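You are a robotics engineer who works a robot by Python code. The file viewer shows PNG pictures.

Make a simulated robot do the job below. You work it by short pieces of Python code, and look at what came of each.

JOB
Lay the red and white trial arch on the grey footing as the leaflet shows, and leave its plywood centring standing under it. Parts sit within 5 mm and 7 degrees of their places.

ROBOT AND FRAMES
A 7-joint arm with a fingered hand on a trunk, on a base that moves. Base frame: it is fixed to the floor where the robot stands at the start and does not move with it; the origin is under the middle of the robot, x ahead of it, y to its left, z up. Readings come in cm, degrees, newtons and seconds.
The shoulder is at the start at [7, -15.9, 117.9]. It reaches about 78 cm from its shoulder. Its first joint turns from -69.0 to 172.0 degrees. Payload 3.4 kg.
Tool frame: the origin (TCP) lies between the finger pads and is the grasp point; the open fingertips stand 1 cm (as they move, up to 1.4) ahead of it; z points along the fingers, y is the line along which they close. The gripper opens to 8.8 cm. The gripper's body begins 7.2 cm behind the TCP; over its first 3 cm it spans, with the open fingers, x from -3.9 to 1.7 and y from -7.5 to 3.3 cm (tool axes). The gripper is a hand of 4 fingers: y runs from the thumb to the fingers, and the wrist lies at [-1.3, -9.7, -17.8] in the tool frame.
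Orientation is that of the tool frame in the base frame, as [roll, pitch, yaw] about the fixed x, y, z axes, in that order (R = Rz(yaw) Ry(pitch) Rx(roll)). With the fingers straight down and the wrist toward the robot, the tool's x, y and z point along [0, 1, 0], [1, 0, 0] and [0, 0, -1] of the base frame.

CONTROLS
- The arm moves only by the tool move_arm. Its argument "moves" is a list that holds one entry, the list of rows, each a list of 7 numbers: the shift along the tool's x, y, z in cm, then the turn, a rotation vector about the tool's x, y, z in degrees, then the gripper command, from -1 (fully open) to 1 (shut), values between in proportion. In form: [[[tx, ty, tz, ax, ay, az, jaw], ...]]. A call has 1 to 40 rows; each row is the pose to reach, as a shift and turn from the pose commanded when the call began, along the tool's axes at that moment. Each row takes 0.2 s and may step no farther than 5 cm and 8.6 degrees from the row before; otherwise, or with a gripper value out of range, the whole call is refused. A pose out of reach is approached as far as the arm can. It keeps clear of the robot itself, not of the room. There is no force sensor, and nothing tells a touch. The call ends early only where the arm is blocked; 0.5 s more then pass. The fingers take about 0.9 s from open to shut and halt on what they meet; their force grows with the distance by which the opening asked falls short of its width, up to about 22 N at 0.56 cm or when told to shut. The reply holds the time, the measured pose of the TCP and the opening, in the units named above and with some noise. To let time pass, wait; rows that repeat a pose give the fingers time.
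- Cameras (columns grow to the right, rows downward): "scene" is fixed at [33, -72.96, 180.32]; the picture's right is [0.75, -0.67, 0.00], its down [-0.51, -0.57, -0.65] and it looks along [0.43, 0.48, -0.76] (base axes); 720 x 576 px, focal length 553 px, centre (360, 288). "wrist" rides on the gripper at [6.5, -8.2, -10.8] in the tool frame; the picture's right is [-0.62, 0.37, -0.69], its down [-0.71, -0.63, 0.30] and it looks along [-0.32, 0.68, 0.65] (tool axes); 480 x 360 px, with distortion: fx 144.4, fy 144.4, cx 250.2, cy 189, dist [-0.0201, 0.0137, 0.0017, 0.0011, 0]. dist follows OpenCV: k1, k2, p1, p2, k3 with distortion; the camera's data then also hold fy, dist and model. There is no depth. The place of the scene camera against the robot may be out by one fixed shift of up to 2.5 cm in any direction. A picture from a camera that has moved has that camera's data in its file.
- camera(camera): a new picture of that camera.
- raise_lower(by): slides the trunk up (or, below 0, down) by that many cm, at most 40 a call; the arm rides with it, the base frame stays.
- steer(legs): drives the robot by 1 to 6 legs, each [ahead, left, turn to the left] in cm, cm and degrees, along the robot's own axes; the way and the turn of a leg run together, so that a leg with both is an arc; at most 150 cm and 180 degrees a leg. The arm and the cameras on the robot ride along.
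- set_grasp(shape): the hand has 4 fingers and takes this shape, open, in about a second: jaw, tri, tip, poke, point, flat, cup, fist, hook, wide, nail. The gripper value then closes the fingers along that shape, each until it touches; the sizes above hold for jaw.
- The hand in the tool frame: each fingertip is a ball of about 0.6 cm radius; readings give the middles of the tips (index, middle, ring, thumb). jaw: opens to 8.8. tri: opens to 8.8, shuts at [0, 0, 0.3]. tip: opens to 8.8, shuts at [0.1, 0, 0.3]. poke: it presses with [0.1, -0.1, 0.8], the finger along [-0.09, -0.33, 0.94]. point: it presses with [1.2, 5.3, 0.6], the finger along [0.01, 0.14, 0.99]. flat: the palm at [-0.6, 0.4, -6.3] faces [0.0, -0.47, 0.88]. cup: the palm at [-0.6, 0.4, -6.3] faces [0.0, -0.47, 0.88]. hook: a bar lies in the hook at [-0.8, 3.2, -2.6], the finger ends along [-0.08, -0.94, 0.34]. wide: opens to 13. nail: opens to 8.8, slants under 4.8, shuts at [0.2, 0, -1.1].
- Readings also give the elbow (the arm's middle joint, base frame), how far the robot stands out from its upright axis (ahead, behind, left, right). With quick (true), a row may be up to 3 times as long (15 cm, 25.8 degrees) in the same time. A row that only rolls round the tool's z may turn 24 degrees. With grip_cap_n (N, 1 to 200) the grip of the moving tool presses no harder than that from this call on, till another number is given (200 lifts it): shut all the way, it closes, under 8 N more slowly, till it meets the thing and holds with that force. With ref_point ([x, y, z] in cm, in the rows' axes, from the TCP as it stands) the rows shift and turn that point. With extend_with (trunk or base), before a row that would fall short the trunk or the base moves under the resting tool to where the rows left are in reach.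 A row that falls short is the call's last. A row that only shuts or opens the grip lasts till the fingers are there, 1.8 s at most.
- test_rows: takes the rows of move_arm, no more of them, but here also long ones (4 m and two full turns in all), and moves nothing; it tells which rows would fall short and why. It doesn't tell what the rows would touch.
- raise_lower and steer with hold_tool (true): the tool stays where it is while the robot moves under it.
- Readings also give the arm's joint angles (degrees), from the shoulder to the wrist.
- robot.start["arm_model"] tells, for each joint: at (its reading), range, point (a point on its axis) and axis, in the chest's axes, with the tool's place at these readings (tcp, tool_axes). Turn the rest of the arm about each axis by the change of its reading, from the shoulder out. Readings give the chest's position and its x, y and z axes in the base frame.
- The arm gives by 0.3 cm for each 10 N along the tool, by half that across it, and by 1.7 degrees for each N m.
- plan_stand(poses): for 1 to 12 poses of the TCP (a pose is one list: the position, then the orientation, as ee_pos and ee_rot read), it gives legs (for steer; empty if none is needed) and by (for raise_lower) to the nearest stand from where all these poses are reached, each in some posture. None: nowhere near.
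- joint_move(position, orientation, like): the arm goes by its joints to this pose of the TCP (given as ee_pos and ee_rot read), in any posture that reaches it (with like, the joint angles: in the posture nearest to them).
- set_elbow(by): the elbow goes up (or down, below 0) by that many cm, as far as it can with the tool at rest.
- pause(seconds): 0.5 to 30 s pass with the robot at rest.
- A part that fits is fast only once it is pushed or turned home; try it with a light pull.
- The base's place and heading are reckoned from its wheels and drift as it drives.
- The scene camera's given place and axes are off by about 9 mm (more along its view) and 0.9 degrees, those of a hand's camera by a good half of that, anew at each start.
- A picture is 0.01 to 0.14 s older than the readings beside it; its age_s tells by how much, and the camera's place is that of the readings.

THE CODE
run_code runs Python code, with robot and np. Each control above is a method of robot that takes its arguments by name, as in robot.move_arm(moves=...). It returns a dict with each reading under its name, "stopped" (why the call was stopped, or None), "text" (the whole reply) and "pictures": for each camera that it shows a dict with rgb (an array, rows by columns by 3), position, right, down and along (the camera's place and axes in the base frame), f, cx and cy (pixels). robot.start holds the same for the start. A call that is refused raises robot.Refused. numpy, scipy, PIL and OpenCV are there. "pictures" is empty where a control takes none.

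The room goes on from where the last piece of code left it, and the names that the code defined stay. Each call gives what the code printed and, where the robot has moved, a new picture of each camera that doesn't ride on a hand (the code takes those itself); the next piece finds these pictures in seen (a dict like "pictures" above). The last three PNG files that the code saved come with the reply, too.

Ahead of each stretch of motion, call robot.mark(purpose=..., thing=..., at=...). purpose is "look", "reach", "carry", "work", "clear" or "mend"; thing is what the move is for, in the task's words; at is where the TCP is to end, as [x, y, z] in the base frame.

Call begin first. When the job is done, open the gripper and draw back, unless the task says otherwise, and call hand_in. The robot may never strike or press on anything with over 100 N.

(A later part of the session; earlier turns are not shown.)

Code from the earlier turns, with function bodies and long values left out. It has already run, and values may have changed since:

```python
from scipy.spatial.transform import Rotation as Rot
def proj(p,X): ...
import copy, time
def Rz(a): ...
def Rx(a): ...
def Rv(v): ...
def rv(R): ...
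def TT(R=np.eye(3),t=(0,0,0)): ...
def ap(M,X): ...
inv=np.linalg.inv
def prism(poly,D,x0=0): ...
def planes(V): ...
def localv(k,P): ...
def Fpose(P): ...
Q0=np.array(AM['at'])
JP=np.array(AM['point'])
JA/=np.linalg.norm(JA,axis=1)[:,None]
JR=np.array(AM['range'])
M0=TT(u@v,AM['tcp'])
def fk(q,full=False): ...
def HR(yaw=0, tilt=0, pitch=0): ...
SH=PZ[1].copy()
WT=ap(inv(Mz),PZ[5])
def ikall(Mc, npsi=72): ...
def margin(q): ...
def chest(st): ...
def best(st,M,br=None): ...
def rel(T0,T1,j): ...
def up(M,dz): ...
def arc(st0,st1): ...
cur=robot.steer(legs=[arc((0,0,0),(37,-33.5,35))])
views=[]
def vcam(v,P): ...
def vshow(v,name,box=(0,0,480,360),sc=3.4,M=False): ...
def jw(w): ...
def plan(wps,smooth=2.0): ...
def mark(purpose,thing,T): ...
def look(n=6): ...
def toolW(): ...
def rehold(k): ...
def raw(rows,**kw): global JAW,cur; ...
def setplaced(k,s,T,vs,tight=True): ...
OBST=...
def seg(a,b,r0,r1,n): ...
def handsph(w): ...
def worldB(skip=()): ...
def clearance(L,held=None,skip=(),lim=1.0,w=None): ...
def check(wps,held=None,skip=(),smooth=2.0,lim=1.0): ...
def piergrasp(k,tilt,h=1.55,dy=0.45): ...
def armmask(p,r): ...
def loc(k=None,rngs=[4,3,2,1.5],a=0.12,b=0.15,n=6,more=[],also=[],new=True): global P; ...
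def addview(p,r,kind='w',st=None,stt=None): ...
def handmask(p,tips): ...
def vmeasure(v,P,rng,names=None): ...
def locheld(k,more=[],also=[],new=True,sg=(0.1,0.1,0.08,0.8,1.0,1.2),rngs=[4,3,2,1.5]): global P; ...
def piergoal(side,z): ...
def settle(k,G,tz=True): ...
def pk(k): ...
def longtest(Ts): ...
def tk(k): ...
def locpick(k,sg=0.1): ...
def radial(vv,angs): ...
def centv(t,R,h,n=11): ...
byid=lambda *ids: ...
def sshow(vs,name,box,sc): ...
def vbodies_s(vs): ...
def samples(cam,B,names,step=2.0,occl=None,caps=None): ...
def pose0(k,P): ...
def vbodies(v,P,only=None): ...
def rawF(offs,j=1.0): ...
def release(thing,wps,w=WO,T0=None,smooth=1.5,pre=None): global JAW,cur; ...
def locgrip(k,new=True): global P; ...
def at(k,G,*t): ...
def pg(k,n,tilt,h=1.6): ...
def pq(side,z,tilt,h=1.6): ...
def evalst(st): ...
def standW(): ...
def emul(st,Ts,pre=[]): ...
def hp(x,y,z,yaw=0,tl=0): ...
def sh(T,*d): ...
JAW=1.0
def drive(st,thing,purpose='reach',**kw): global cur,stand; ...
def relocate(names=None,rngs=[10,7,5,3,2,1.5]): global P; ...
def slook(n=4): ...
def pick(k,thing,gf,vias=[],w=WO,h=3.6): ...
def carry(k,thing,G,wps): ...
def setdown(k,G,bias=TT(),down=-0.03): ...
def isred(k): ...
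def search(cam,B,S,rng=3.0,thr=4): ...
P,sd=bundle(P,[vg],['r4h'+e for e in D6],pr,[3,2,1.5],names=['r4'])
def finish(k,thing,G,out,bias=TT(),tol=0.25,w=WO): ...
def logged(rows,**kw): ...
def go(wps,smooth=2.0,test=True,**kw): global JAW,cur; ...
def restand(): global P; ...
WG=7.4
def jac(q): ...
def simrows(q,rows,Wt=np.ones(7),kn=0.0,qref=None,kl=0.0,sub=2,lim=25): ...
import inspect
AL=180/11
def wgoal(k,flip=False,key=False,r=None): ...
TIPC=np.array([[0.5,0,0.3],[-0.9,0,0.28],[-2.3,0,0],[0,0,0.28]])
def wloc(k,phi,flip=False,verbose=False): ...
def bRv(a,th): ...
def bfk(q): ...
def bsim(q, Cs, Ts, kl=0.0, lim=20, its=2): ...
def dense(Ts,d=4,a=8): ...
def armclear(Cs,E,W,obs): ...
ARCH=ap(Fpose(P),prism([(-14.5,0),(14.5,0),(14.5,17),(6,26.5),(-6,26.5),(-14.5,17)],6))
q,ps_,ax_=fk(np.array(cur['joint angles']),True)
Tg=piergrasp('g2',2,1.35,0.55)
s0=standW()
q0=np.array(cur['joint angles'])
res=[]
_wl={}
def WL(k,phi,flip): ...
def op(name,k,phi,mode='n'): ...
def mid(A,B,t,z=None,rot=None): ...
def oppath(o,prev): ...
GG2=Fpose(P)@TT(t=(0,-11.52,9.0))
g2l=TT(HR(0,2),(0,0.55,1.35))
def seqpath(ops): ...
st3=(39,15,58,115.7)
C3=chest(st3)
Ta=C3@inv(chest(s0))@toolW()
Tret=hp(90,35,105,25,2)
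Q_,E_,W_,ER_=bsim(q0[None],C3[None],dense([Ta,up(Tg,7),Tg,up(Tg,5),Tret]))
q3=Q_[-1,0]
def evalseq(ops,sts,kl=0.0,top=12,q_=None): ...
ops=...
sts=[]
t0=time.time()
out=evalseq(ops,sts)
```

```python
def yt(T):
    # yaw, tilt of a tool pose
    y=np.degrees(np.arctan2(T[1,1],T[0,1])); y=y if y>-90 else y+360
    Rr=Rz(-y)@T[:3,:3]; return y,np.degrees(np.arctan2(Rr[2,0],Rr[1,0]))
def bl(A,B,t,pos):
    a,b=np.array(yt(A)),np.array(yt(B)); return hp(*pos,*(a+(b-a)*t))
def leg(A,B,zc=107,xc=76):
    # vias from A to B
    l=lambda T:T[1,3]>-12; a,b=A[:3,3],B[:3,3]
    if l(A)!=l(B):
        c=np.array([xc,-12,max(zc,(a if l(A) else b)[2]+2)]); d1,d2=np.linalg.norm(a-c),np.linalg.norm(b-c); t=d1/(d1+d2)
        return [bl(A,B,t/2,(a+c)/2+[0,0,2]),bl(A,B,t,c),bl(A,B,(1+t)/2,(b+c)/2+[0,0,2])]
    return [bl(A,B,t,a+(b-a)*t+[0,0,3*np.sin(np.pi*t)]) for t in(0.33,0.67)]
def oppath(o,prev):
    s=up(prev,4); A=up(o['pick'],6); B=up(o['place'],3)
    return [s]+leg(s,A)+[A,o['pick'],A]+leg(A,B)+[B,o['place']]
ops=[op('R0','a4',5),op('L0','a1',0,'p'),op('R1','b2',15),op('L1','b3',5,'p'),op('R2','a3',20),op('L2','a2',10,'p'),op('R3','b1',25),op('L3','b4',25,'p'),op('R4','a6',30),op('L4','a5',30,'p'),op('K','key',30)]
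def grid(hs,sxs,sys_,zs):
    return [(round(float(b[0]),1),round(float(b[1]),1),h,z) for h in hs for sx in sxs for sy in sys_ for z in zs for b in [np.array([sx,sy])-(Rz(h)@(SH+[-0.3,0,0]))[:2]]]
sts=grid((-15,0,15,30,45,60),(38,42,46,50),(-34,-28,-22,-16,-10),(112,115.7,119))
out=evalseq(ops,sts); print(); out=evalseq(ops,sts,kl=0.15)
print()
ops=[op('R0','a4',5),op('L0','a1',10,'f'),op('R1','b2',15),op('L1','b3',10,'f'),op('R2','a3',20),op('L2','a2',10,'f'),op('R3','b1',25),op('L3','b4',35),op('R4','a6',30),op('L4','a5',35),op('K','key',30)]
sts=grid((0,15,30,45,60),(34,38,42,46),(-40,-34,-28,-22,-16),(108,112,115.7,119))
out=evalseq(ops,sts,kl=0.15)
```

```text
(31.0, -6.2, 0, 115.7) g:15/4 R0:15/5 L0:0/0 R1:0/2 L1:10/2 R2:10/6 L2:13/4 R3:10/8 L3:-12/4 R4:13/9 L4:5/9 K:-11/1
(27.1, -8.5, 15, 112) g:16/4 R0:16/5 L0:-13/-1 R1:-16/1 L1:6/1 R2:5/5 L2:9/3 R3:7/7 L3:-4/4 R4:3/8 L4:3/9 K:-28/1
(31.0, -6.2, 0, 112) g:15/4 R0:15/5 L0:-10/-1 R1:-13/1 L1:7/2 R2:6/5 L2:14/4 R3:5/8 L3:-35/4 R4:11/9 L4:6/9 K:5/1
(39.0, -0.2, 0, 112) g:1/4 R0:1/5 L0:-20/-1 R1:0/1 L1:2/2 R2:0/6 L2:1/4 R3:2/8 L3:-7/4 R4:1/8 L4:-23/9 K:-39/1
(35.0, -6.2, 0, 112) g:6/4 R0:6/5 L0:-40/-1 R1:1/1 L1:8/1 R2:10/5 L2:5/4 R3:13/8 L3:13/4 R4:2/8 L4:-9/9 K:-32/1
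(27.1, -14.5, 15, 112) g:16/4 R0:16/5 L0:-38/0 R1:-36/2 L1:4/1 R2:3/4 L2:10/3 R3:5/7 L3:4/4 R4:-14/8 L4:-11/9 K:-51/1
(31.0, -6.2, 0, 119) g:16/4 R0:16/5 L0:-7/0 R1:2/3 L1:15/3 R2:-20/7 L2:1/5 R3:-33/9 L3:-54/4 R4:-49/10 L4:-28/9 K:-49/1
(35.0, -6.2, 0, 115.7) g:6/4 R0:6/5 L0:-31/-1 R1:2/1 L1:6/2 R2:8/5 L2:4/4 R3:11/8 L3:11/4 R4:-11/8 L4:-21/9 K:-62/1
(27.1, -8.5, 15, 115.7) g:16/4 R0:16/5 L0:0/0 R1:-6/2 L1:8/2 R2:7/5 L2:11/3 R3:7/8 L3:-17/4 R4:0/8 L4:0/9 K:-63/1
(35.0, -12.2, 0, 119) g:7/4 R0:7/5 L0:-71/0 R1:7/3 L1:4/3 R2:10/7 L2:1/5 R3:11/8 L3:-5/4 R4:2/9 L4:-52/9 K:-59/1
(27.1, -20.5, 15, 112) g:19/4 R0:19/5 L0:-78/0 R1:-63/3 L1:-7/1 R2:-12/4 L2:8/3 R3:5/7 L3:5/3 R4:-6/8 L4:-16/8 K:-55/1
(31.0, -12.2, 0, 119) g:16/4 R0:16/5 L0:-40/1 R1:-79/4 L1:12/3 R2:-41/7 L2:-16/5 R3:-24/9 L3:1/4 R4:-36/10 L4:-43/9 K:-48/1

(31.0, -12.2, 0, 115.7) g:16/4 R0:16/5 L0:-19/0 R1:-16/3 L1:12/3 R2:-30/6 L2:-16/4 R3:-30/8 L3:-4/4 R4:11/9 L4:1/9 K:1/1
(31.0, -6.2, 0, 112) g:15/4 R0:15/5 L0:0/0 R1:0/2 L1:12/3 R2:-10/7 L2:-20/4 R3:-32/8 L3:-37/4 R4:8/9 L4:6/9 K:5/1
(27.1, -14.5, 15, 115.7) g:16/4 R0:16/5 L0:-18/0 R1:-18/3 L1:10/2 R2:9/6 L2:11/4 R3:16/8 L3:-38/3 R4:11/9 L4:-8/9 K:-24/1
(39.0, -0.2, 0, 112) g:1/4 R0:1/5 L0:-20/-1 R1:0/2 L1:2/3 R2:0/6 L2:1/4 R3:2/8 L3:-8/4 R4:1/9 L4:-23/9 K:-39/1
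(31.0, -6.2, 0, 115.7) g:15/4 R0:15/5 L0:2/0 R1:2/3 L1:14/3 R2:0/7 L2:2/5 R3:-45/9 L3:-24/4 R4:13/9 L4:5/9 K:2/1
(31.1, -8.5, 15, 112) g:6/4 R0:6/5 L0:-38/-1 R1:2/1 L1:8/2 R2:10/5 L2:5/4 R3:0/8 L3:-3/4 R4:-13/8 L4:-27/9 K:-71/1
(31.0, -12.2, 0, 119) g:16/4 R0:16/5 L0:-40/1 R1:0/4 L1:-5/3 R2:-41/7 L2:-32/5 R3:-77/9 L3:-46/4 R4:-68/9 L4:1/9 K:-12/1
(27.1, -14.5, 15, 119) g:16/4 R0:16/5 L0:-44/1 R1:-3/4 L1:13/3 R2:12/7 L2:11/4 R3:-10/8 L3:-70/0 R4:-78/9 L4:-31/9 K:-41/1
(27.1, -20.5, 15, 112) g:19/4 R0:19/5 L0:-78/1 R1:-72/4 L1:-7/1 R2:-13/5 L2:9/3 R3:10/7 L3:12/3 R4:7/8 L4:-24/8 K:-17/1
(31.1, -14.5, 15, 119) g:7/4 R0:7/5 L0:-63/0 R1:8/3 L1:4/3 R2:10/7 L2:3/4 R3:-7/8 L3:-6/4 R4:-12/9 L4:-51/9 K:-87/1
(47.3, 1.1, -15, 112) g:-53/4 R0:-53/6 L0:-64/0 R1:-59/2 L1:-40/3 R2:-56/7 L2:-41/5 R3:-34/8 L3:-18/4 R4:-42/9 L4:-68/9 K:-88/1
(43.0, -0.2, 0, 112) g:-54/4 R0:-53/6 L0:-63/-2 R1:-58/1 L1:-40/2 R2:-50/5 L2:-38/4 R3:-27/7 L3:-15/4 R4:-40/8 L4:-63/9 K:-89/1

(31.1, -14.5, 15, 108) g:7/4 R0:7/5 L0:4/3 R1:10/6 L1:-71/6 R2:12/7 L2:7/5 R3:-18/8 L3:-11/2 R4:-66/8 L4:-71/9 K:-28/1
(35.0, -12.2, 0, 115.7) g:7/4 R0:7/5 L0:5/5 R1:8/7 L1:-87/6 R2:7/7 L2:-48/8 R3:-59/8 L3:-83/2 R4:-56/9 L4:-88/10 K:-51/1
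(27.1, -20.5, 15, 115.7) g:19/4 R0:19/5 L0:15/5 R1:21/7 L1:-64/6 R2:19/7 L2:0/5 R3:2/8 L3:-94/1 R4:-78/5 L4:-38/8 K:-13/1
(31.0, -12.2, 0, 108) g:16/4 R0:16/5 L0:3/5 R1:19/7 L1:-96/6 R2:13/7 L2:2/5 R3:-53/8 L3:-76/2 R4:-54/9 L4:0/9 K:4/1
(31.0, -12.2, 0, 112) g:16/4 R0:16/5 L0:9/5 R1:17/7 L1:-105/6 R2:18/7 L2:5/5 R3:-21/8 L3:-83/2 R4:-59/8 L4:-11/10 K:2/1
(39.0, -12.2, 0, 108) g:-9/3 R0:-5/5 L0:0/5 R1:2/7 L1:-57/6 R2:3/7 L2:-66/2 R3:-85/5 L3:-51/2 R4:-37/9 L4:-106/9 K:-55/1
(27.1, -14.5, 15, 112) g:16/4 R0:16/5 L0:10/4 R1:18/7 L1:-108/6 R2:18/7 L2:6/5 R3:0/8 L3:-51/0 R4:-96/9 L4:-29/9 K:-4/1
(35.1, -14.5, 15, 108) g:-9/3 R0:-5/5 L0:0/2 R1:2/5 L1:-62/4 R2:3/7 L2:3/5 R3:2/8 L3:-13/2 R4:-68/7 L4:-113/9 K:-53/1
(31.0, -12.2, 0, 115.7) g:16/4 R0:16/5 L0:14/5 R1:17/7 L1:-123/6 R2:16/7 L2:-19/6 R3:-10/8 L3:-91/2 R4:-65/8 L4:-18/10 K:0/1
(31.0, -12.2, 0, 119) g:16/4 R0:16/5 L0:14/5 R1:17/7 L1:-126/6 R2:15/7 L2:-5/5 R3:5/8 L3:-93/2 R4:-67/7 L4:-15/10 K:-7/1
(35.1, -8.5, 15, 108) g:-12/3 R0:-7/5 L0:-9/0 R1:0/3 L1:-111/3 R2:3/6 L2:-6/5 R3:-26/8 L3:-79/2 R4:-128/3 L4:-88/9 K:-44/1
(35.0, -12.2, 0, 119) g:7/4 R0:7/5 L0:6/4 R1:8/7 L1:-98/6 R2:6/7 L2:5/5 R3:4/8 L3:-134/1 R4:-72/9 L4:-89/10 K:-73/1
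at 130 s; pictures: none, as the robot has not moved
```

```python
def postures(st,M,mm=3,n=36):
    C=chest(st); q,el=ikall(inv(C)@M,n)
    if not len(q): print('   out of reach'); return
    m=margin(q); el=ap(C,el)
    for i in np.where(m>mm)[0]: print('   ',q[i].round(0),'m',m[i].round(0),'el',el[i].round(0))
st=(27.1,-14.5,15,115.7)
for o,w in((op('L0','a1',0,'p'),'pick'),(op('L0','a1',0,'p'),'place'),(op('L2','a1',10,'p'),'place'),(op('L0','a1',10,'f'),'pick'),(op('L0','a1',10,'f'),'place'),(op('L1','b3',10,'f'),'pick')):
    print(o['name'],o['mode'],w,ap(o[w],WT).round(0)); postures(st,o[w])
T0=toolW(); 
r=robot.test_rows(moves=[[rel(T0,TT(Rz(a)@T0[:3,:3],T0[:3,3]+[0,0,5]),-1) for a in(60,120,180)]]); print(r['text']); print(r.keys())
```

```text
m 4.0 el [ 62. -14. 115.]
    [100. -12. -41. 138. -23.  74.  49.] m 6.0 el [ 64. -17. 118.]
    [106.  -5. -37. 138. -24.  70.  40.] m 6.0 el [ 65. -20. 121.]
    [111.   3. -34. 138. -25.  66.  31.] m 6.0 el [ 65. -24. 124.]
    [116.  11. -31. 138. -25.  62.  22.] m 6.0 el [ 64. -28. 126.]
    [121.  19. -30. 138. -24.  59.  12.] m 6.0 el [ 63. -32. 127.]
    [126.  28. -29. 138. -23.  55.   2.] m 6.0 el [ 62. -36. 128.]
    [132.  36. -28. 138. -20.  52.  -8.] m 6.0 el [ 60. -40. 128.]
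    [138.  44. -29. 138. -17.  49. -19.] m 6.0 el [ 57. -44. 128.]
    [145.  53. -31. 138. -13.  46. -31.] m 6.0 el [ 55. -47. 127.]
    [155.  61. -36. 138.  -8.  45. -44.] m 6.0 el [ 52. -50. 126.]
    [ -22.   -7. -142.  138.   19.   80.  166.] m 5.0 el [ 30. -29.  89.]
    [ -16.  -14. -137.  138.   16.   83.  157.] m 6.0 el [ 32. -25.  89.]
    [ 111.  122.   34.  138. -160.  -52.   61.] m 4.0 el [ 33. -55. 109.]
    [ 120.  130.   30.  138. -157.  -55.   50.] m 6.0 el [ 31. -53. 105.]
    [ 126.  138.   29.  138. -156.  -59.   40.] m 6.0 el [ 29. -51. 102.]
    [-25. 119. 144. 138.  -8.  45. -44.] m 3.0 el [ 52. -50. 126.]
    [-11. 112. 134. 138.  -3.  44. -57.] m 6.0 el [ 48. -53. 124.]
    [ 12. 107. 115. 138.   3.  44. -70.] m 6.0 el [ 45. -55. 121.]
    [ 47. 105.  85. 138.   8.  45. -84.] m 6.0 el [ 42. -56. 119.]
    [ 79. 108.  57. 138.  13.  46. -96.] m 6.0 el [ 39. -56. 115.]
    [  99.  115.   42.  138.   17.   49. -108.] m 6.0 el [ 36. -56. 112.]
    [ 111.  122.   34.  138.   20.   52. -119.] m 6.0 el [ 33. -55. 109.]
    [ 120.  130.   30.  138.   23.   55. -130.] m 6.0 el [ 31. -53. 105.]
    [ 126.  138.   29.  138.   24.   59. -140.] m 6.0 el [ 29. -51. 102.]
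L0 p place [ 89.  -1. 112.]
   out of reach
L2 p place [ 88. -11. 117.]
    [ 119.   -0.    8.   55.   25.  -93. -169.] m 3.0 el [ 63. -21. 127.]
    [ 118.    4.   17.   55.   16.  -91. -165.] m 7.0 el [ 63. -23. 126.]
    [ 116.    9.   26.   55.    8.  -90. -160.] m 12.0 el [ 64. -24. 126.]
    [ 114.   13.   35.   55.   -1.  -90. -156.] m 16.0 el [ 64. -26. 125.]
    [ 111.   17.   45.   55.  -10.  -91. -151.] m 21.0 el [ 65. -27. 124.]
    [ 107.   20.   55.   55.  -19.  -92. -147.] m 23.0 el [ 65. -28. 122.]
    [ 103.   22.   65.   55.  -28.  -93. -143.] m 22.0 el [ 66. -29. 120.]
    [  98.   24.   76.   55.  -36.  -96. -139.] m 19.0 el [ 66. -29. 119.]
    [  93.   24.   87.   55.  -45.  -99. -135.] m 16.0 el [ 66. -30. 117.]
    [  87.   24.   98.   55.  -53. -102. -132.] m 13.0 el [ 66. -30. 115.]
    [  82.   23.  108.   55.  -62. -106. -130.] m 9.0 el [ 66. -29. 113.]
    [  78.   21.  119.   55.  -70. -110. -128.] m 5.0 el [ 66. -29. 111.]
    [ 119.   -0.    8.   55. -155.   93.   11.] m 9.0 el [ 63. -21. 127.]
    [107.  20.  55.  55. 161.  92.  33.] m 3.0 el [ 65. -28. 122.]
    [103.  22.  65.  55. 152.  93.  37.] m 12.0 el [ 66. -29. 120.]
    [ 98.  24.  76.  55. 144.  96.  41.] m 19.0 el [ 66. -29. 119.]
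    [ 93.  24.  87.  55. 135.  99.  45.] m 16.0 el [ 66. -30. 117.]
    [ 87.  24.  98.  55. 127. 102.  48.] m 13.0 el [ 66. -30. 115.]
    [ 82.  23. 108.  55. 118. 106.  50.] m 9.0 el [ 66. -29. 113.]
    [ 78.  21. 119.  55. 110. 110.  52.] m 5.0 el [ 66. -29. 111.]
    [ 116.  -19.  -28.   55. -121.  105.   -2.] m 4.0 el [ 60. -14. 125.]
    [ 118.  -14.  -19.   55. -129.  101.    1.] m 9.0 el [ 61. -16. 126.]
    [ 119.  -10.  -10.   55. -138.   98.    4.] m 13.0 el [ 62. -17. 127.]
    [ 120.   -5.   -1.   55. -146.   95.    7.] m 18.0 el [ 62. -19. 127.]
L0 f pick [ 74. -42.  99.]
    [ 94.  -7. -55.  96.  58. -80. 120.] m 16.0 el [ 65. -20. 116.]
    [100.  -2. -48.  96.  50. -74. 124.] m 21.0 el [ 65. -22. 119.]
    [105.   3. -41.  96.  41. -69. 129.] m 26.0 el [ 65. -24. 121.]
    [110.   9. -35.  96.  32. -64. 136.] m 32.0 el [ 65. -27. 123.]
    [114.  16. -30.  96.  22. -61. 143.] m 29.0 el [ 65. -30. 124.]
    [118.  23. -24.  96.  11. -59. 151.] m 21.0 el [ 64. -33. 125.]
    [121.  30. -19.  96.  -0. -58. 160.] m 12.0 el [ 63. -37. 126.]
    [123.  37. -14.  96. -12. -59. 168.] m 4.0 el [ 62. -40. 125.]
    [ 125.   67.   11.   96.  -50.  -74. -165.] m 7.0 el [ 55. -50. 120.]
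    [ 118.   74.   25.   96.  -58.  -80. -161.] m 11.0 el [ 54. -51. 117.]
    [  96.   80.   52.   96.  -65.  -87. -157.] m 15.0 el [ 52. -52. 115.]
    [  46.   82.  109.   96.  -72.  -93. -155.] m 17.0 el [ 50. -53. 112.]
    [  65.  -17.  -87.   96.   85. -107.  111.] m 6.0 el [ 61. -16. 104.]
    [  73.  -16.  -79.   96.   79. -100.  112.] m 7.0 el [ 62. -16. 107.]
    [ 80. -14. -70.  96.  72. -93. 114.] m 9.0 el [ 63. -17. 110.]
    [ 87. -11. -62.  96.  65. -86. 116.] m 12.0 el [ 64. -18. 113.]
    [  94.   -7.  -55.   96. -122.   80.  -60.] m 16.0 el [ 65. -20. 116.]
    [ 100.   -2.  -48.   96. -130.   74.  -56.] m 21.0 el [ 65. -22. 119.]
    [ 105.    3.  -41.   96. -139.   69.  -51.] m 25.0 el [ 65. -24. 121.]
    [ 110.    9.  -35.   96. -148.   64.  -44.] m 16.0 el [ 65. -27. 123.]
    [ 114.   16.  -30.   96. -158.   61.  -37.] m 6.0 el [ 65. -30. 124.]
    [125.  44.  -9.  96. 158.  61.  -4.] m 6.0 el [ 60. -43. 125.]
    [127.  52.  -3.  96. 147.  65.   3.] m 17.0 el [ 59. -45. 124.]
    [127.  60.   3.  96. 138.  69.  10.] m 26.0 el [ 57. -48. 122.]
    [125.  67.  11.  96. 130.  74.  15.] m 34.0 el [ 55. -50. 120.]
    [118.  74.  25.  96. 122.  80.  19.] m 35.0 el [ 54. -51. 117.]
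    [ 96.  80.  52.  96. 115.  87.  23.] m 28.0 el [ 52. -52. 115.]
    [ 46.  82. 109.  96. 108.  93.  25.] m 22.0 el [ 50. -53. 112.]
    [ 65. -17. -87.  96. -95. 107. -69.] m 6.0 el [ 61. -16. 104.]
    [  73.  -16.  -79.   96. -101.  100.  -68.] m 7.0 el [ 62. -16. 107.]
    [  80.  -14.  -70.   96. -108.   93.  -66.] m 9.0 el [ 63. -17. 110.]
    [  87.  -11.  -62.   96. -115.   86.  -64.] m 12.0 el [ 64. -18. 113.]
L0 f place [ 70.   3. 112.]
    [ 107.   12.   62.   91. -110.  -79.   97.] m 35.0 el [ 65. -24. 123.]
    [ 100.   15.   71.   91. -117.  -85.   94.] m 30.0 el [ 66. -25. 120.]
    [  93.   17.   80.   91. -124.  -91.   91.] m 24.0 el [ 66. -26. 117.]
    [  85.   18.   89.   91. -132.  -97.   87.] m 18.0 el [ 66. -26. 113.]
    [  78.   17.   98.   91. -140. -102.   81.] m 13.0 el [ 66. -26. 110.]
    [  70.   16.  107.   91. -148. -106.   76.] m 9.0 el [ 65. -26. 107.]
    [  63.   13.  116.   91. -158. -109.   69.] m 6.0 el [ 64. -25. 104.]
    [132. -14.  27.  91. -74. -45.  99.] m 9.0 el [ 57. -15. 132.]
    [128.  -7.  33.  91. -82. -52. 101.] m 16.0 el [ 59. -17. 131.]
    [124.  -1.  40.  91. -90. -59. 101.] m 22.0 el [ 61. -19. 129.]
    [119.   4.  47.  91. -97. -66. 101.] m 27.0 el [ 63. -21. 127.]
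    [ 113.    8.   54.   91. -104.  -72.   99.] m 31.0 el [ 64. -23. 125.]
    [107.  12.  62.  91.  70.  79. -83.] m 35.0 el [ 65. -24. 123.]
    [100.  15.  71.  91.  63.  85. -86.] m 30.0 el [ 66. -25. 120.]
    [ 93.  17.  80.  91.  56.  91. -89.] m 24.0 el [ 66. -26. 117.]
    [ 85.  18.  89.  91.  48.  97. -93.] m 18.0 el [ 66. -26. 113.]
    [ 78.  17.  98.  91.  40. 102. -99.] m 13.0 el [ 66. -26. 110.]
    [  70.   16.  107.   91.   32.  106. -104.] m 9.0 el [ 65. -26. 107.]
    [  63.   13.  116.   91.   22.  109. -111.] m 6.0 el [ 64. -25. 104.]
    [  57.    9.  124.   91.   13.  111. -118.] m 4.0 el [ 62. -24. 102.]
    [  46.   -0.  139.   91.   -7.  112. -133.] m 3.0 el [ 58. -20.  98.]
    [132. -14.  27.  91. 106.  45. -81.] m 9.0 el [ 57. -15. 132.]
    [128.  -7.  33.  91.  98.  52. -79.] m 16.0 el [ 59. -17. 131.]
    [124.  -1.  40.  91.  90.  59. -79.] m 22.0 el [ 61. -19. 129.]
    [119.   4.  47.  91.  83.  66. -79.] m 27.0 el [ 63. -21. 127.]
    [113.   8.  54.  91.  76.  72. -81.] m 31.0 el [ 64. -23. 125.]
L1 f pick [ 82. -61.  99.]
   out of reach
every row is in reach
fingertips at the last pose, as now bent (base frame): [[75.1, 3.5, 104.0], [75.2, 5.0, 103.9], [75.2, 6.4, 104.2], [83.8, 3.6, 104.0]]
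dict_keys(['stopped', 'text', 'every row is in reach', 'fingertips at the last pose, as now bent (base frame)', 'pictures'])
at 130 s; pictures: scene
```

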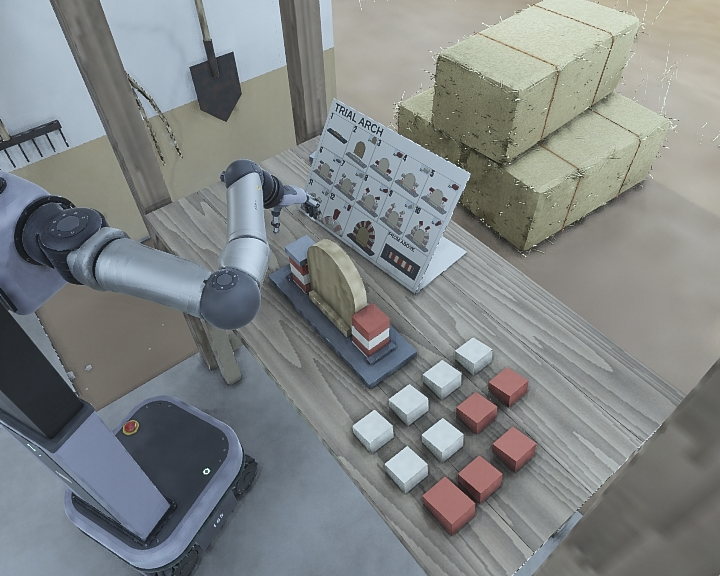

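```python
R00=HR(0,0)
def p5(T): return np.r_[T[:3,3],yt(T)]
def T5(p):
    p=np.asarray(p,float); T=np.zeros(p.shape[:-1]+(4,4)); T[...,3,3]=1; T[...,:3,3]=p[...,:3]
    T[...,:3,:3]=(bRv(np.array([0,0,1.]),np.radians(p[...,3]).ravel())@bRv(np.array([1.,0,0]),np.radians(p[...,4]).ravel())@R00).reshape(p.shape[:-1]+(3,3)); return T
def leg5(a,b,zc=107,xc=76):
    l=lambda p:p[1]>-12
    f=lambda t,pos:np.r_[pos,a[3:]+(b[3:]-a[3:])*t]
    if l(a)!=l(b) and abs((a if l(a) else b)[1]+12)>2:
        c=np.array([xc,-12,max(zc,(a if l(a) else b)[2]+1.5)]); d1,d2=np.linalg.norm(a[:3]-c),np.linalg.norm(b[:3]-c); t=d1/(d1+d2)
        return [f(t/2,(a[:3]+c)/2+[0,0,2]),f(t,c),f((1+t)/2,(b[:3]+c)/2+[0,0,2])]
    return [f(t,a[:3]+(b[:3]-a[:3])*t+[0,0,3*np.sin(np.pi*t)]) for t in(0.33,0.67)]
U=lambda d:np.array([0,0,d,0,0.])
def path5(prev,pk_,pl_,n=56):
    s=prev+U(4); A=pk_+U(6); B=pl_+U(3)
    W=np.array([prev,s]+leg5(s,A)+[A,pk_,A]+leg5(A,B)+[B,pl_]); dW=np.diff(W,axis=0)
    c=np.maximum(np.linalg.norm(dW[:,:3],axis=1)/4,np.linalg.norm(dW[:,3:],axis=1)/8.2); t=np.r_[0,np.cumsum(c)]
    ts=np.sort(np.r_[np.linspace(0,t[-1],n)[1:],t[len(leg5(s,A))+3]])
    return np.stack([np.interp(ts,t,W[:,i]) for i in range(5)],1),t[-1]
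PHI={'R0':[(0,'n'),(15,'n')],'R1':[(0,'n'),(15,'n'),(30,'n')],'R2':[(8,'n'),(20,'n'),(33,'n')],'R3':[(12,'n'),(22,'n'),(33,'n')],'R4':[(25,'n'),(35,'n')],'K':[(30,'n'),(38,'n')],
 'L0':[(0,'f'),(12,'f'),(-10,'p'),(0,'p')],'L1':[(0,'f'),(12,'f'),(0,'p'),(15,'p')],'L2':[(5,'f'),(15,'f'),(8,'p'),(22,'p')],'L3':[(15,'f'),(33,'n'),(40,'n'),(15,'p'),(30,'p')],'L4':[(28,'n'),(36,'n'),(28,'p')]}
STEPS=[('R0','L0'),('R1','L1'),('R2','L2'),('R3','L3'),('R4','L4'),('K',)]
def pool(n): return ['key'] if n=='K' else (['a%d'%i for i in range(1,7)] if int(n[1])%2==0 else ['b%d'%i for i in range(1,5)])
def beam(st,q,prev,done=(),used=(),B=25,verbose=True,nlev=11):
    C=chest(st); OPS={}
    for n in PHI:
        for k in pool(n):
            if n in done or k in used: continue
            for phi,mode in PHI[n]:
                o=op(n,k,phi,mode)
                if min(best(st,o['pick'])[0],best(st,o['place'])[0])>3 and ap(o['pick'],WT)[1]>-68.5: OPS[(n,k,phi,mode)]=(p5(o['pick']),p5(o['place']))
    S=[dict(q=q,prev=prev,done=tuple(done),used=tuple(used),m=99,rows=0,h=[],pen=0)]; cache={}
    for lev in range(min(nlev,11-len(done))):
        cand=[];paths=[]
        for s in S:
            nxt=next([n for n in stp if n not in s['done']] for stp in STEPS if any(n not in s['done'] for n in stp))
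            for key,(a,b) in OPS.items():
                if key[0] in nxt and key[1] not in s['used']:
                    ck=(tuple(s['prev'].round(1)),key)
                    if ck not in cache: cache[ck]=path5(s['prev'],a,b)
                    cand.append((s,key,cache[ck][1])); paths.append(cache[ck][0])
        if not cand: print(st,'dead at',lev); return None
        Ts=T5(np.array(paths)).transpose(1,0,2,3); Cs=np.tile(C,(len(cand),1,1))
        Q_,E_,W_,ER_=bsim(np.array([c[0]['q'] for c in cand]),Cs,Ts)
        m=np.minimum(margin(Q_),(Q_[...,3]-12)*0.7); m=np.where(ER_>0.3,-3*ER_,m).min(0)
        cl=armclear(Cs,E_,W_,[OBST['postR'],OBST['table'],ARCH,OBST['leaf']]).min(0); mm=np.minimum(m,4*cl+2)
        N=[]
        for i,(s,key,r) in enumerate(cand):
            N.append(dict(q=Q_[-1,i],prev=OPS[key][1],done=s['done']+(key[0],),used=s['used']+(key[1],),m=min(s['m'],mm[i]),rows=s['rows']+r,pen=s['pen']+max(0,14-mm[i])**2,h=s['h']+[(*key,int(m[i]),int(cl[i]))]))
        N.sort(key=lambda s:s['pen']+s['rows']*0.7); S=[];cnt={}
        for s in N:
            g=(frozenset(s['used']),s['done'][-1],s['h'][-1][3]); cnt[g]=cnt.get(g,0)+1
            if cnt[g]<=(1 if lev<6 else 4): S.append(s)
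            if len(S)>=B: break
    s=S[0]
    if verbose: print(st,'pen %d rows %d m %d'%(s['pen'],s['rows'],s['m']),' '.join('%s:%s,%d%s(%d/%d)'%x for x in s['h']))
    return S
def qstart(st):
    C=chest(st); a=C@inv(C3)@Tret; return bsim(q3[None],C[None],dense([a,up(GG2@g2l,10),GG2@g2l]))[0][-1,0]
t0=time.time()
for st in grid((0,20),(38,41),(-30,-24),(115.7,)): beam(st,qstart(st),p5(GG2@g2l),B=40)
print(time.time()-t0)
```

```text
(31.0, -14.2, 0, 115.7) pen 155 rows 391 m 2 R0:a3,0n(17/4) L0:a1,12f(14/5) R1:b2,0n(17/4) L1:b3,0p(12/2) R2:a6,33n(12/4) L2:a4,8p(13/3) R3:b1,22n(13/6) L3:b4,15p(15/6) L4:a5,28p(18/9) R4:a2,35n(10/9) K:key,30n(2/1)
(31.0, -8.2, 0, 115.7) pen 98 rows 387 m 4 L0:a1,0f(10/4) R0:a3,0n(16/5) L1:b3,0p(14/2) R1:b1,0n(15/4) R2:a2,20n(13/6) L2:a4,8p(14/3) R3:b2,12n(14/6) L3:b4,15p(20/6) L4:a5,28p(14/9) R4:a6,35n(13/9) K:key,30n(4/1)
(34.0, -14.2, 0, 115.7) pen 816 rows 368 m -8 L0:a5,0f(7/4) R0:a3,0n(11/5) R1:b1,0n(10/4) L1:b4,0p(12/2) L2:a1,5f(15/5) R2:a4,8n(10/5) L3:b2,15p(16/6) R3:b3,22n(5/3) L4:a6,28p(4/9) R4:a2,35n(4/9) K:key,30n(-8/1)
(34.0, -8.2, 0, 115.7) pen 585 rows 369 m -1 R0:a6,15n(8/5) L0:a1,0f(8/4) R1:b2,0n(11/4) L1:b1,0p(11/2) L2:a5,22p(13/5) R2:a3,8n(12/5) L3:b4,30p(12/3) R3:b3,12n(6/6) L4:a4,36n(5/8) R4:a2,35n(2/9) K:key,30n(-1/1)
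(26.0, -17.5, 20, 115.7) pen 456 rows 391 m -1 R0:a4,0n(17/5) L0:a1,0f(14/4) R1:b1,0n(17/4) L1:b3,0p(12/2) R2:a6,33n(12/4) L2:a3,8p(13/3) R3:b2,33n(13/6) L3:b4,15p(12/6) L4:a5,28p(0/9) R4:a2,35n(10/9) K:key,30n(-1/1)
(26.0, -11.5, 20, 115.7) pen 757 rows 384 m -7 R0:a2,15n(14/4) L0:a1,0f(12/4) L1:b4,0p(14/2) R1:b2,0n(15/4) R2:a3,8n(18/5) L2:a6,8p(13/4) L3:b3,15p(16/6) R3:b1,12n(13/6) L4:a4,28p(13/9) R4:a5,25n(-2/8) K:key,30n(-7/1)
(29.0, -17.5, 20, 115.7) pen 716 rows 371 m -8 L0:a5,0f(7/3) R0:a3,0n(11/4) R1:b2,0n(11/4) L1:b4,0p(12/2) L2:a1,15f(14/5) R2:a4,20n(12/7) R3:b1,33n(11/9) L3:b3,30p(6/1) L4:a2,28p(15/9) R4:a6,35n(3/9) K:key,30n(-8/1)
(29.0, -11.5, 20, 115.7) pen 907 rows 394 m -7 R0:a6,15n(8/5) L0:a1,0f(8/3) R1:b2,0n(11/4) L1:b1,0p(11/2) L2:a2,8p(15/4) R2:a3,20n(12/6) L3:b4,15p(11/6) R3:b3,33n(5/0) L4:a5,28p(0/9) R4:a4,35n(3/9) K:key,30n(-7/1)
62.98434233665466
at 130 s; pictures: none, as the robot has not moved
```

```python
src_=inspect.getsource(beam).replace('4*cl+2','4*cl+8'); exec(src_)
t0=time.time(); RES={}
for st in grid((-12,0),(35,38),(-28,-23),(112,115.7,119)): RES[st]=beam(st,qstart(st),p5(GG2@g2l),B=40)
print(time.time()-t0)
```

```text
(31.4, -11.0, -12, 112) dead at 3
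(31.4, -11.0, -12, 115.7) dead at 3
(31.4, -11.0, -12, 119) dead at 3
(31.4, -6.0, -12, 112) pen 554 rows 390 m 2 L0:a1,12f(2/6) R0:a2,0n(16/5) R1:b2,0n(23/4) L1:b3,0p(3/1) L2:a6,8p(2/3) R2:a3,8n(5/5) R3:b1,12n(14/6) L3:b4,15p(8/5) L4:a4,28p(7/8) R4:a5,25n(7/8) K:key,30n(12/1)
(31.4, -6.0, -12, 115.7) pen 183 rows 388 m 6 L0:a1,0f(6/4) R0:a3,0n(23/5) R1:b2,0n(18/4) L1:b3,0p(7/2) L2:a4,8p(7/3) R2:a2,8n(10/5) R3:b1,12n(26/6) L3:b4,15p(10/6) R4:a6,35n(11/8) L4:a5,28p(11/9) K:key,30n(12/1)
(31.4, -6.0, -12, 119) dead at 7
(34.4, -11.0, -12, 112) pen 161 rows 388 m 4 R0:a4,0n(16/5) L0:a1,12f(7/6) L1:b3,0p(9/1) R1:b1,0n(10/3) R2:a3,8n(21/5) L2:a6,8p(12/3) R3:b4,12n(14/6) L3:b2,15p(15/5) L4:a5,28p(14/8) R4:a2,35n(11/9) K:key,30n(4/1)
(34.4, -11.0, -12, 115.7) pen 130 rows 390 m 3 L0:a1,0f(11/4) R0:a4,0n(15/5) L1:b4,0p(12/2) R1:b3,0n(12/4) L2:a3,8p(14/3) R2:a2,33n(12/6) R3:b1,22n(18/7) L3:b2,15p(16/6) L4:a5,28p(15/8) R4:a6,35n(12/9) K:key,30n(3/1)
(34.4, -11.0, -12, 119) pen 120 rows 386 m 3 R0:a2,15n(14/4) L0:a1,0f(14/4) L1:b2,0p(12/2) R1:b1,0n(12/4) R2:a3,8n(18/5) L2:a4,8p(14/3) R3:b4,22n(13/5) L3:b3,15p(12/6) L4:a5,28p(19/9) R4:a6,35n(12/9) K:key,30n(3/1)
(34.4, -6.0, -12, 112) pen 151 rows 390 m 4 L0:a1,12f(4/5) R0:a3,0n(16/5) R1:b2,0n(16/4) L1:b3,0p(10/1) L2:a5,8p(10/3) R2:a2,20n(13/6) R3:b1,22n(20/7) L3:b4,15p(15/6) L4:a4,28p(13/8) R4:a6,25n(13/8) K:key,30n(7/1)
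(34.4, -6.0, -12, 115.7) pen 222 rows 387 m 0 L0:a1,0f(8/4) R0:a3,0n(16/5) L1:b3,0p(14/2) R1:b4,0n(14/4) R2:a2,20n(13/6) L2:a4,8p(14/3) R3:b2,12n(14/6) L3:b1,15p(17/6) L4:a5,28p(17/9) R4:a6,35n(14/9) K:key,30n(0/1)
(34.4, -6.0, -12, 119) pen 151 rows 386 m 4 R0:a2,0n(14/4) L0:a1,0f(13/4) L1:b4,0p(14/2) R1:b1,0n(15/4) R2:a3,8n(18/5) L2:a4,8p(13/3) R3:b2,12n(13/6) L3:b3,30p(13/1) L4:a6,28p(15/9) R4:a5,35n(4/9) K:key,30n(5/1)
(28.0, -12.2, 0, 112) dead at 3
(28.0, -12.2, 0, 115.7) dead at 3
(28.0, -12.2, 0, 119) dead at 3
(28.0, -7.2, 0, 112) pen 421 rows 371 m 2 L0:a1,12f(5/5) R0:a6,0n(17/5) R1:b2,0n(23/4) L1:b3,0p(4/1) L2:a2,8p(2/3) R2:a3,8n(6/5) R3:b1,33n(17/7) L3:b4,15p(10/6) R4:a5,25n(10/8) L4:a4,36n(9/8) K:key,30n(9/1)
(28.0, -7.2, 0, 115.7) pen 199 rows 368 m 6 L0:a1,0f(8/4) R0:a3,0n(23/5) R1:b2,0n(19/4) L1:b3,0p(8/2) L2:a4,8p(7/3) R2:a2,8n(11/5) R3:b1,22n(26/7) L3:b4,15p(11/6) R4:a6,25n(13/8) L4:a5,36n(6/9) K:key,30n(7/1)
(28.0, -7.2, 0, 119) pen 2138 rows 390 m -17 R0:a4,0n(23/5) L0:a1,0f(13/4) R1:b2,0n(11/4) L1:b3,0p(12/2) R2:a2,8n(12/5) L2:a3,8p(13/4) L3:b1,15p(12/6) R3:b4,12n(7/6) L4:a6,28p(-1/9) R4:a5,35n(-15/10) K:key,30n(-17/1)
(31.0, -12.2, 0, 112) pen 126 rows 391 m 4 L0:a1,12f(10/5) R0:a4,0n(16/5) R1:b2,0n(17/4) L1:b3,0p(10/1) R2:a2,8n(10/3) L2:a3,8p(13/3) R3:b1,12n(13/6) L3:b4,15p(18/6) L4:a5,28p(12/9) R4:a6,35n(13/9) K:key,30n(4/1)
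(31.0, -12.2, 0, 115.7) pen 116 rows 387 m 3 L0:a1,12f(14/5) R0:a3,0n(17/5) L1:b3,0p(13/2) R1:b1,0n(13/4) R2:a2,33n(12/6) L2:a4,8p(14/3) R3:b2,12n(14/6) L3:b4,15p(20/6) L4:a5,28p(13/9) R4:a6,35n(12/9) K:key,30n(3/1)
(31.0, -12.2, 0, 119) pen 120 rows 387 m 3 R0:a2,15n(14/4) L0:a1,0f(15/4) R1:b1,0n(16/4) L1:b3,0p(12/2) R2:a3,8n(16/4) L2:a4,8p(18/4) R3:b2,12n(18/6) L3:b4,30p(15/3) L4:a5,28p(15/9) R4:a6,25n(11/8) K:key,30n(3/1)
(31.0, -7.2, 0, 112) pen 111 rows 390 m 6 R0:a4,0n(15/5) L0:a1,12f(6/5) R1:b2,0n(18/4) L1:b3,0p(11/1) R2:a3,8n(10/4) L2:a2,8p(12/4) R3:b4,12n(14/6) L3:b1,15p(16/6) L4:a5,28p(15/9) R4:a6,25n(14/8) K:key,30n(7/1)
(31.0, -7.2, 0, 115.7) pen 78 rows 386 m 6 L0:a1,0f(10/4) R0:a3,0n(16/5) L1:b3,0p(15/2) R1:b1,0n(15/4) R2:a2,20n(13/6) L2:a4,8p(14/3) R3:b2,12n(13/6) L3:b4,15p(20/6) L4:a5,28p(15/9) R4:a6,25n(13/8) K:key,30n(6/1)
(31.0, -7.2, 0, 119) pen 83 rows 387 m 5 R0:a3,0n(16/4) L0:a1,0f(15/4) L1:b2,0p(13/2) R1:b3,0n(13/4) R2:a4,8n(15/5) L2:a6,8p(13/4) R3:b1,22n(15/6) L3:b4,15p(17/6) L4:a5,28p(19/9) R4:a2,25n(12/8) K:key,30n(5/1)
138.3299949169159
at 130 s; pictures: none, as the robot has not moved
```

```python
v=views[-1]; cam=vcam(v,P); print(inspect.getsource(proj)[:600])
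print(proj(cam,OBST['leaf'][[3,5,0,2]]))
st3=(39,15,58,standW()[3]); C3=chest(st3); Ta=C3@inv(chest(standW()))@toolW()
Tg=piergrasp('g2',2,1.35,0.55)
print(emul(st3,[Ta,up(Tg,7),Tg,up(Tg,5),Tret]))
st4=(31,-10,0,standW()[3])
Tn=up(GG2@g2l,14); print('hand at stand 3 for that end:',p5(C3@inv(chest(st4))@Tn), arc(standW(),st3), arc(st3,st4))
# hand path during drives
def drivepath(sa,sb,T,n=10):
    a=arc(sa,sb); out=[]
    for t in np.linspace(0,1,n+1):
        th=np.radians(a[2]*t); k=1 if abs(th)<1e-6 else 2*np.sin(th/2)/th
        d=Rz(sa[2]+a[2]*t/2)@np.array([a[0]*t*k,a[1]*t*k,0]); s=(sa[0]+d[0],sa[1]+d[1],sa[2]+a[2]*t,sa[3]); out.append((s,chest(s)@inv(chest(sa))@T))
    return out
dp=drivepath(standW(),st3,toolW()); print(np.array([np.r_[s[:3],p5(T)] for s,T in dp]).round(0)); print(clearance([(T,JAW) for s,T in dp],lim=5))
```

```text
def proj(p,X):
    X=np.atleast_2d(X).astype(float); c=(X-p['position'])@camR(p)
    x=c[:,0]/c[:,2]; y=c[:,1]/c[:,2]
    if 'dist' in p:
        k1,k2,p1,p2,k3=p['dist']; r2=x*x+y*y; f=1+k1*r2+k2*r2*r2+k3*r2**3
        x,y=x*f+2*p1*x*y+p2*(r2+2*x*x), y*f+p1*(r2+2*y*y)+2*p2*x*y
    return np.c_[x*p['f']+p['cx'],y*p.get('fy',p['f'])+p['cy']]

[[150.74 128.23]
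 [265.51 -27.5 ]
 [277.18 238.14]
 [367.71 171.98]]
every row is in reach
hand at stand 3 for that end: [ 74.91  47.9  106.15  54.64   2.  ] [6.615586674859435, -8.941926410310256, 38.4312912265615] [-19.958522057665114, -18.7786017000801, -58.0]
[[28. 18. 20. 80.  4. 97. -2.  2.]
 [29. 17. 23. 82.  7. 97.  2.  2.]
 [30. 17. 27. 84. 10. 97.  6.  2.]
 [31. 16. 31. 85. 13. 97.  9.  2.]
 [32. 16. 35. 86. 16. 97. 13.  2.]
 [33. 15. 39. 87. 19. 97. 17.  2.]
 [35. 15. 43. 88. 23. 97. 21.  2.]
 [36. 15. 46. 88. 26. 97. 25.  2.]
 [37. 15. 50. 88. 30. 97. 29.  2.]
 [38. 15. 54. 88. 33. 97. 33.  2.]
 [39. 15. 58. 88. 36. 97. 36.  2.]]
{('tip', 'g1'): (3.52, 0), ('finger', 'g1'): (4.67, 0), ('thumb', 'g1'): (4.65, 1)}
at 130 s; pictures: scene
```

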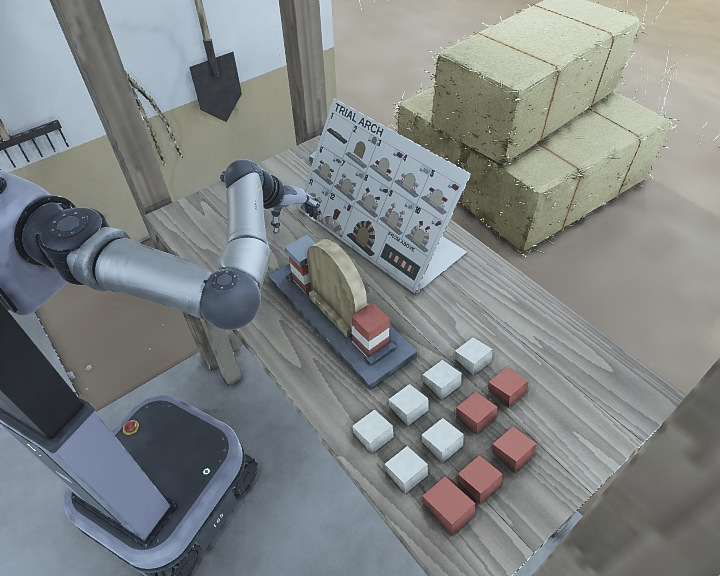

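```python
drive(st3[:3],'grey impost')
print(standW())
v=look(); vshow(v,'a.png')
```

```text
None 132.2 [86.95, 36.86, 99.29] [178.9, -1.7, 126.6] 7.27 [91.9, 91.1, 86.5, 129.6, -125.0, -70.0, 67.3] el [80.32, 0.27, 117.85] [37.96, 14.89, 58.3] [38.36, 15.22, 117.81]
[ 38.78  14.77  58.77 115.61]
at 132 s; pictures: scene, a.png
```

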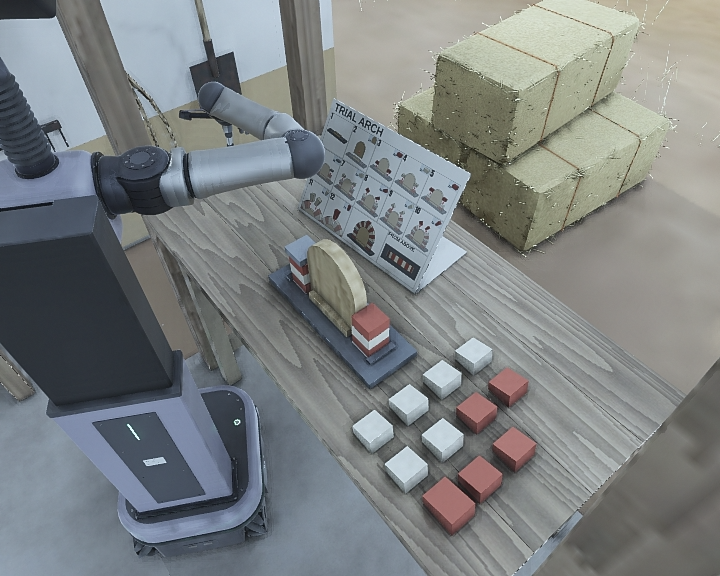

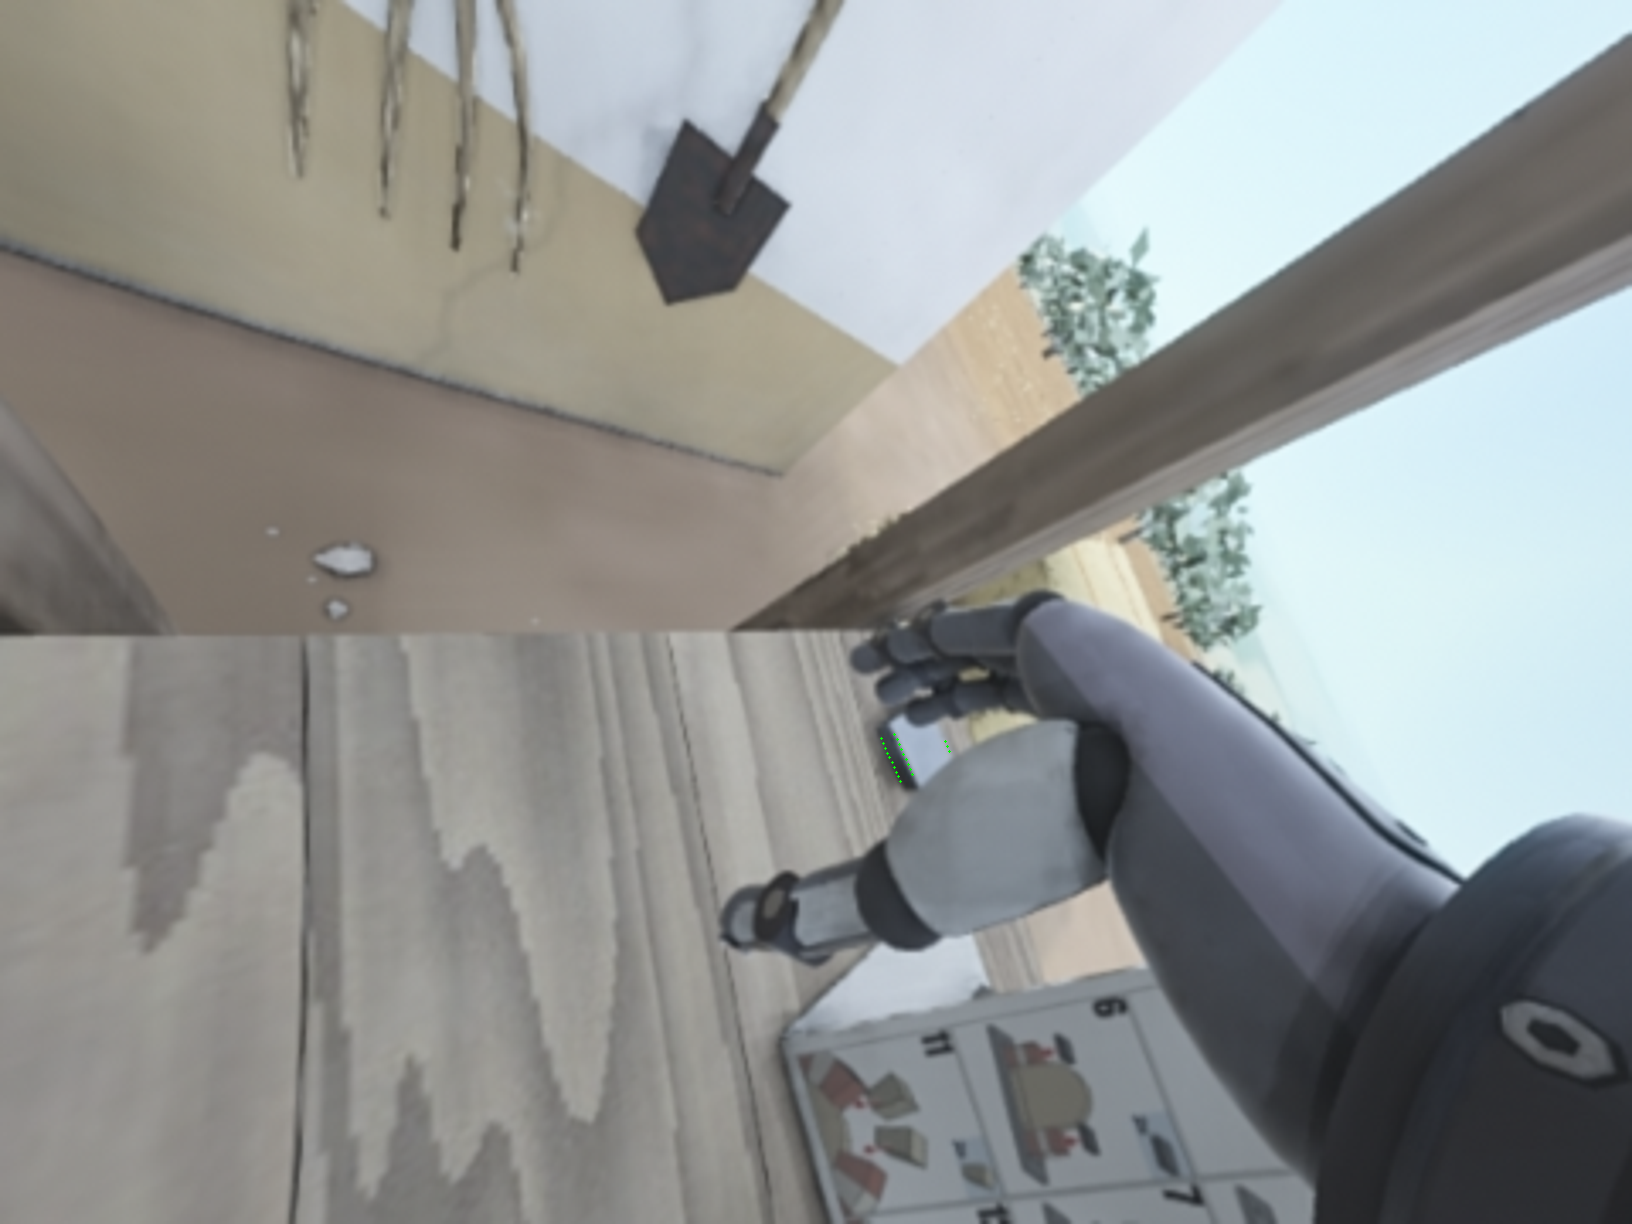

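```python
print(proj(vcam(v,P),OBST['leaf'][[3,5]])*3.4)
gf=lambda:piergrasp('g2',1,1.35,0.55); Tg=gf()
wps=[(sh(Tg,-6,1.0,7),jw(WG),4),(up(Tg,3.0),jw(WG),2.5)]
rows,L=plan(wps); C=chest(standW()); Q_,E_,W_,ER_=bsim(np.array(cur['joint angles'])[None],C[None],[T for T,j in L]+[Tg]); print(armclear(C[None],E_,W_,[OBST['leaf']]).T.round(1),margin(Q_).min())
check(wps,lim=3)
mark('reach','grey impost',Tg); go(wps)
v=look(); print(proj(vcam(v,P),OBST['leaf'][[3,5]])*3.4); vshow(v,'a.png')
```

```text
[[ 780.24 1052.51]
 [1379.68  915.44]]
[[22.9 20.8 17.9 14.9 12.   9.5  7.5  5.6  4.2  3.6  2.8]] 17.74919842208935
10 every row is in reach
   {('tip', 'g2'): (1.63, 9), ('finger', 'g2'): (2.66, 9), ('thumb', 'g2'): (2.8, 9)}
10 rows; None 135.2 [111.96, 34.6, 86.22] [-180.0, -0.9, 101.2] 7.27 [77.2, 65.8, 80.1, 59.6, -117.1, -43.5, 60.3] el [83.1, 11.98, 114.73] [37.93, 14.89, 58.3] [38.53, 15.13, 118.06]
  off [-0.2   0.06  0.08] [-0.08  0.09  0.07]
[[    -3384.07     18906.21]
 [-25346632.08 -11509199.91]]
at 135 s; pictures: scene, a.png
```

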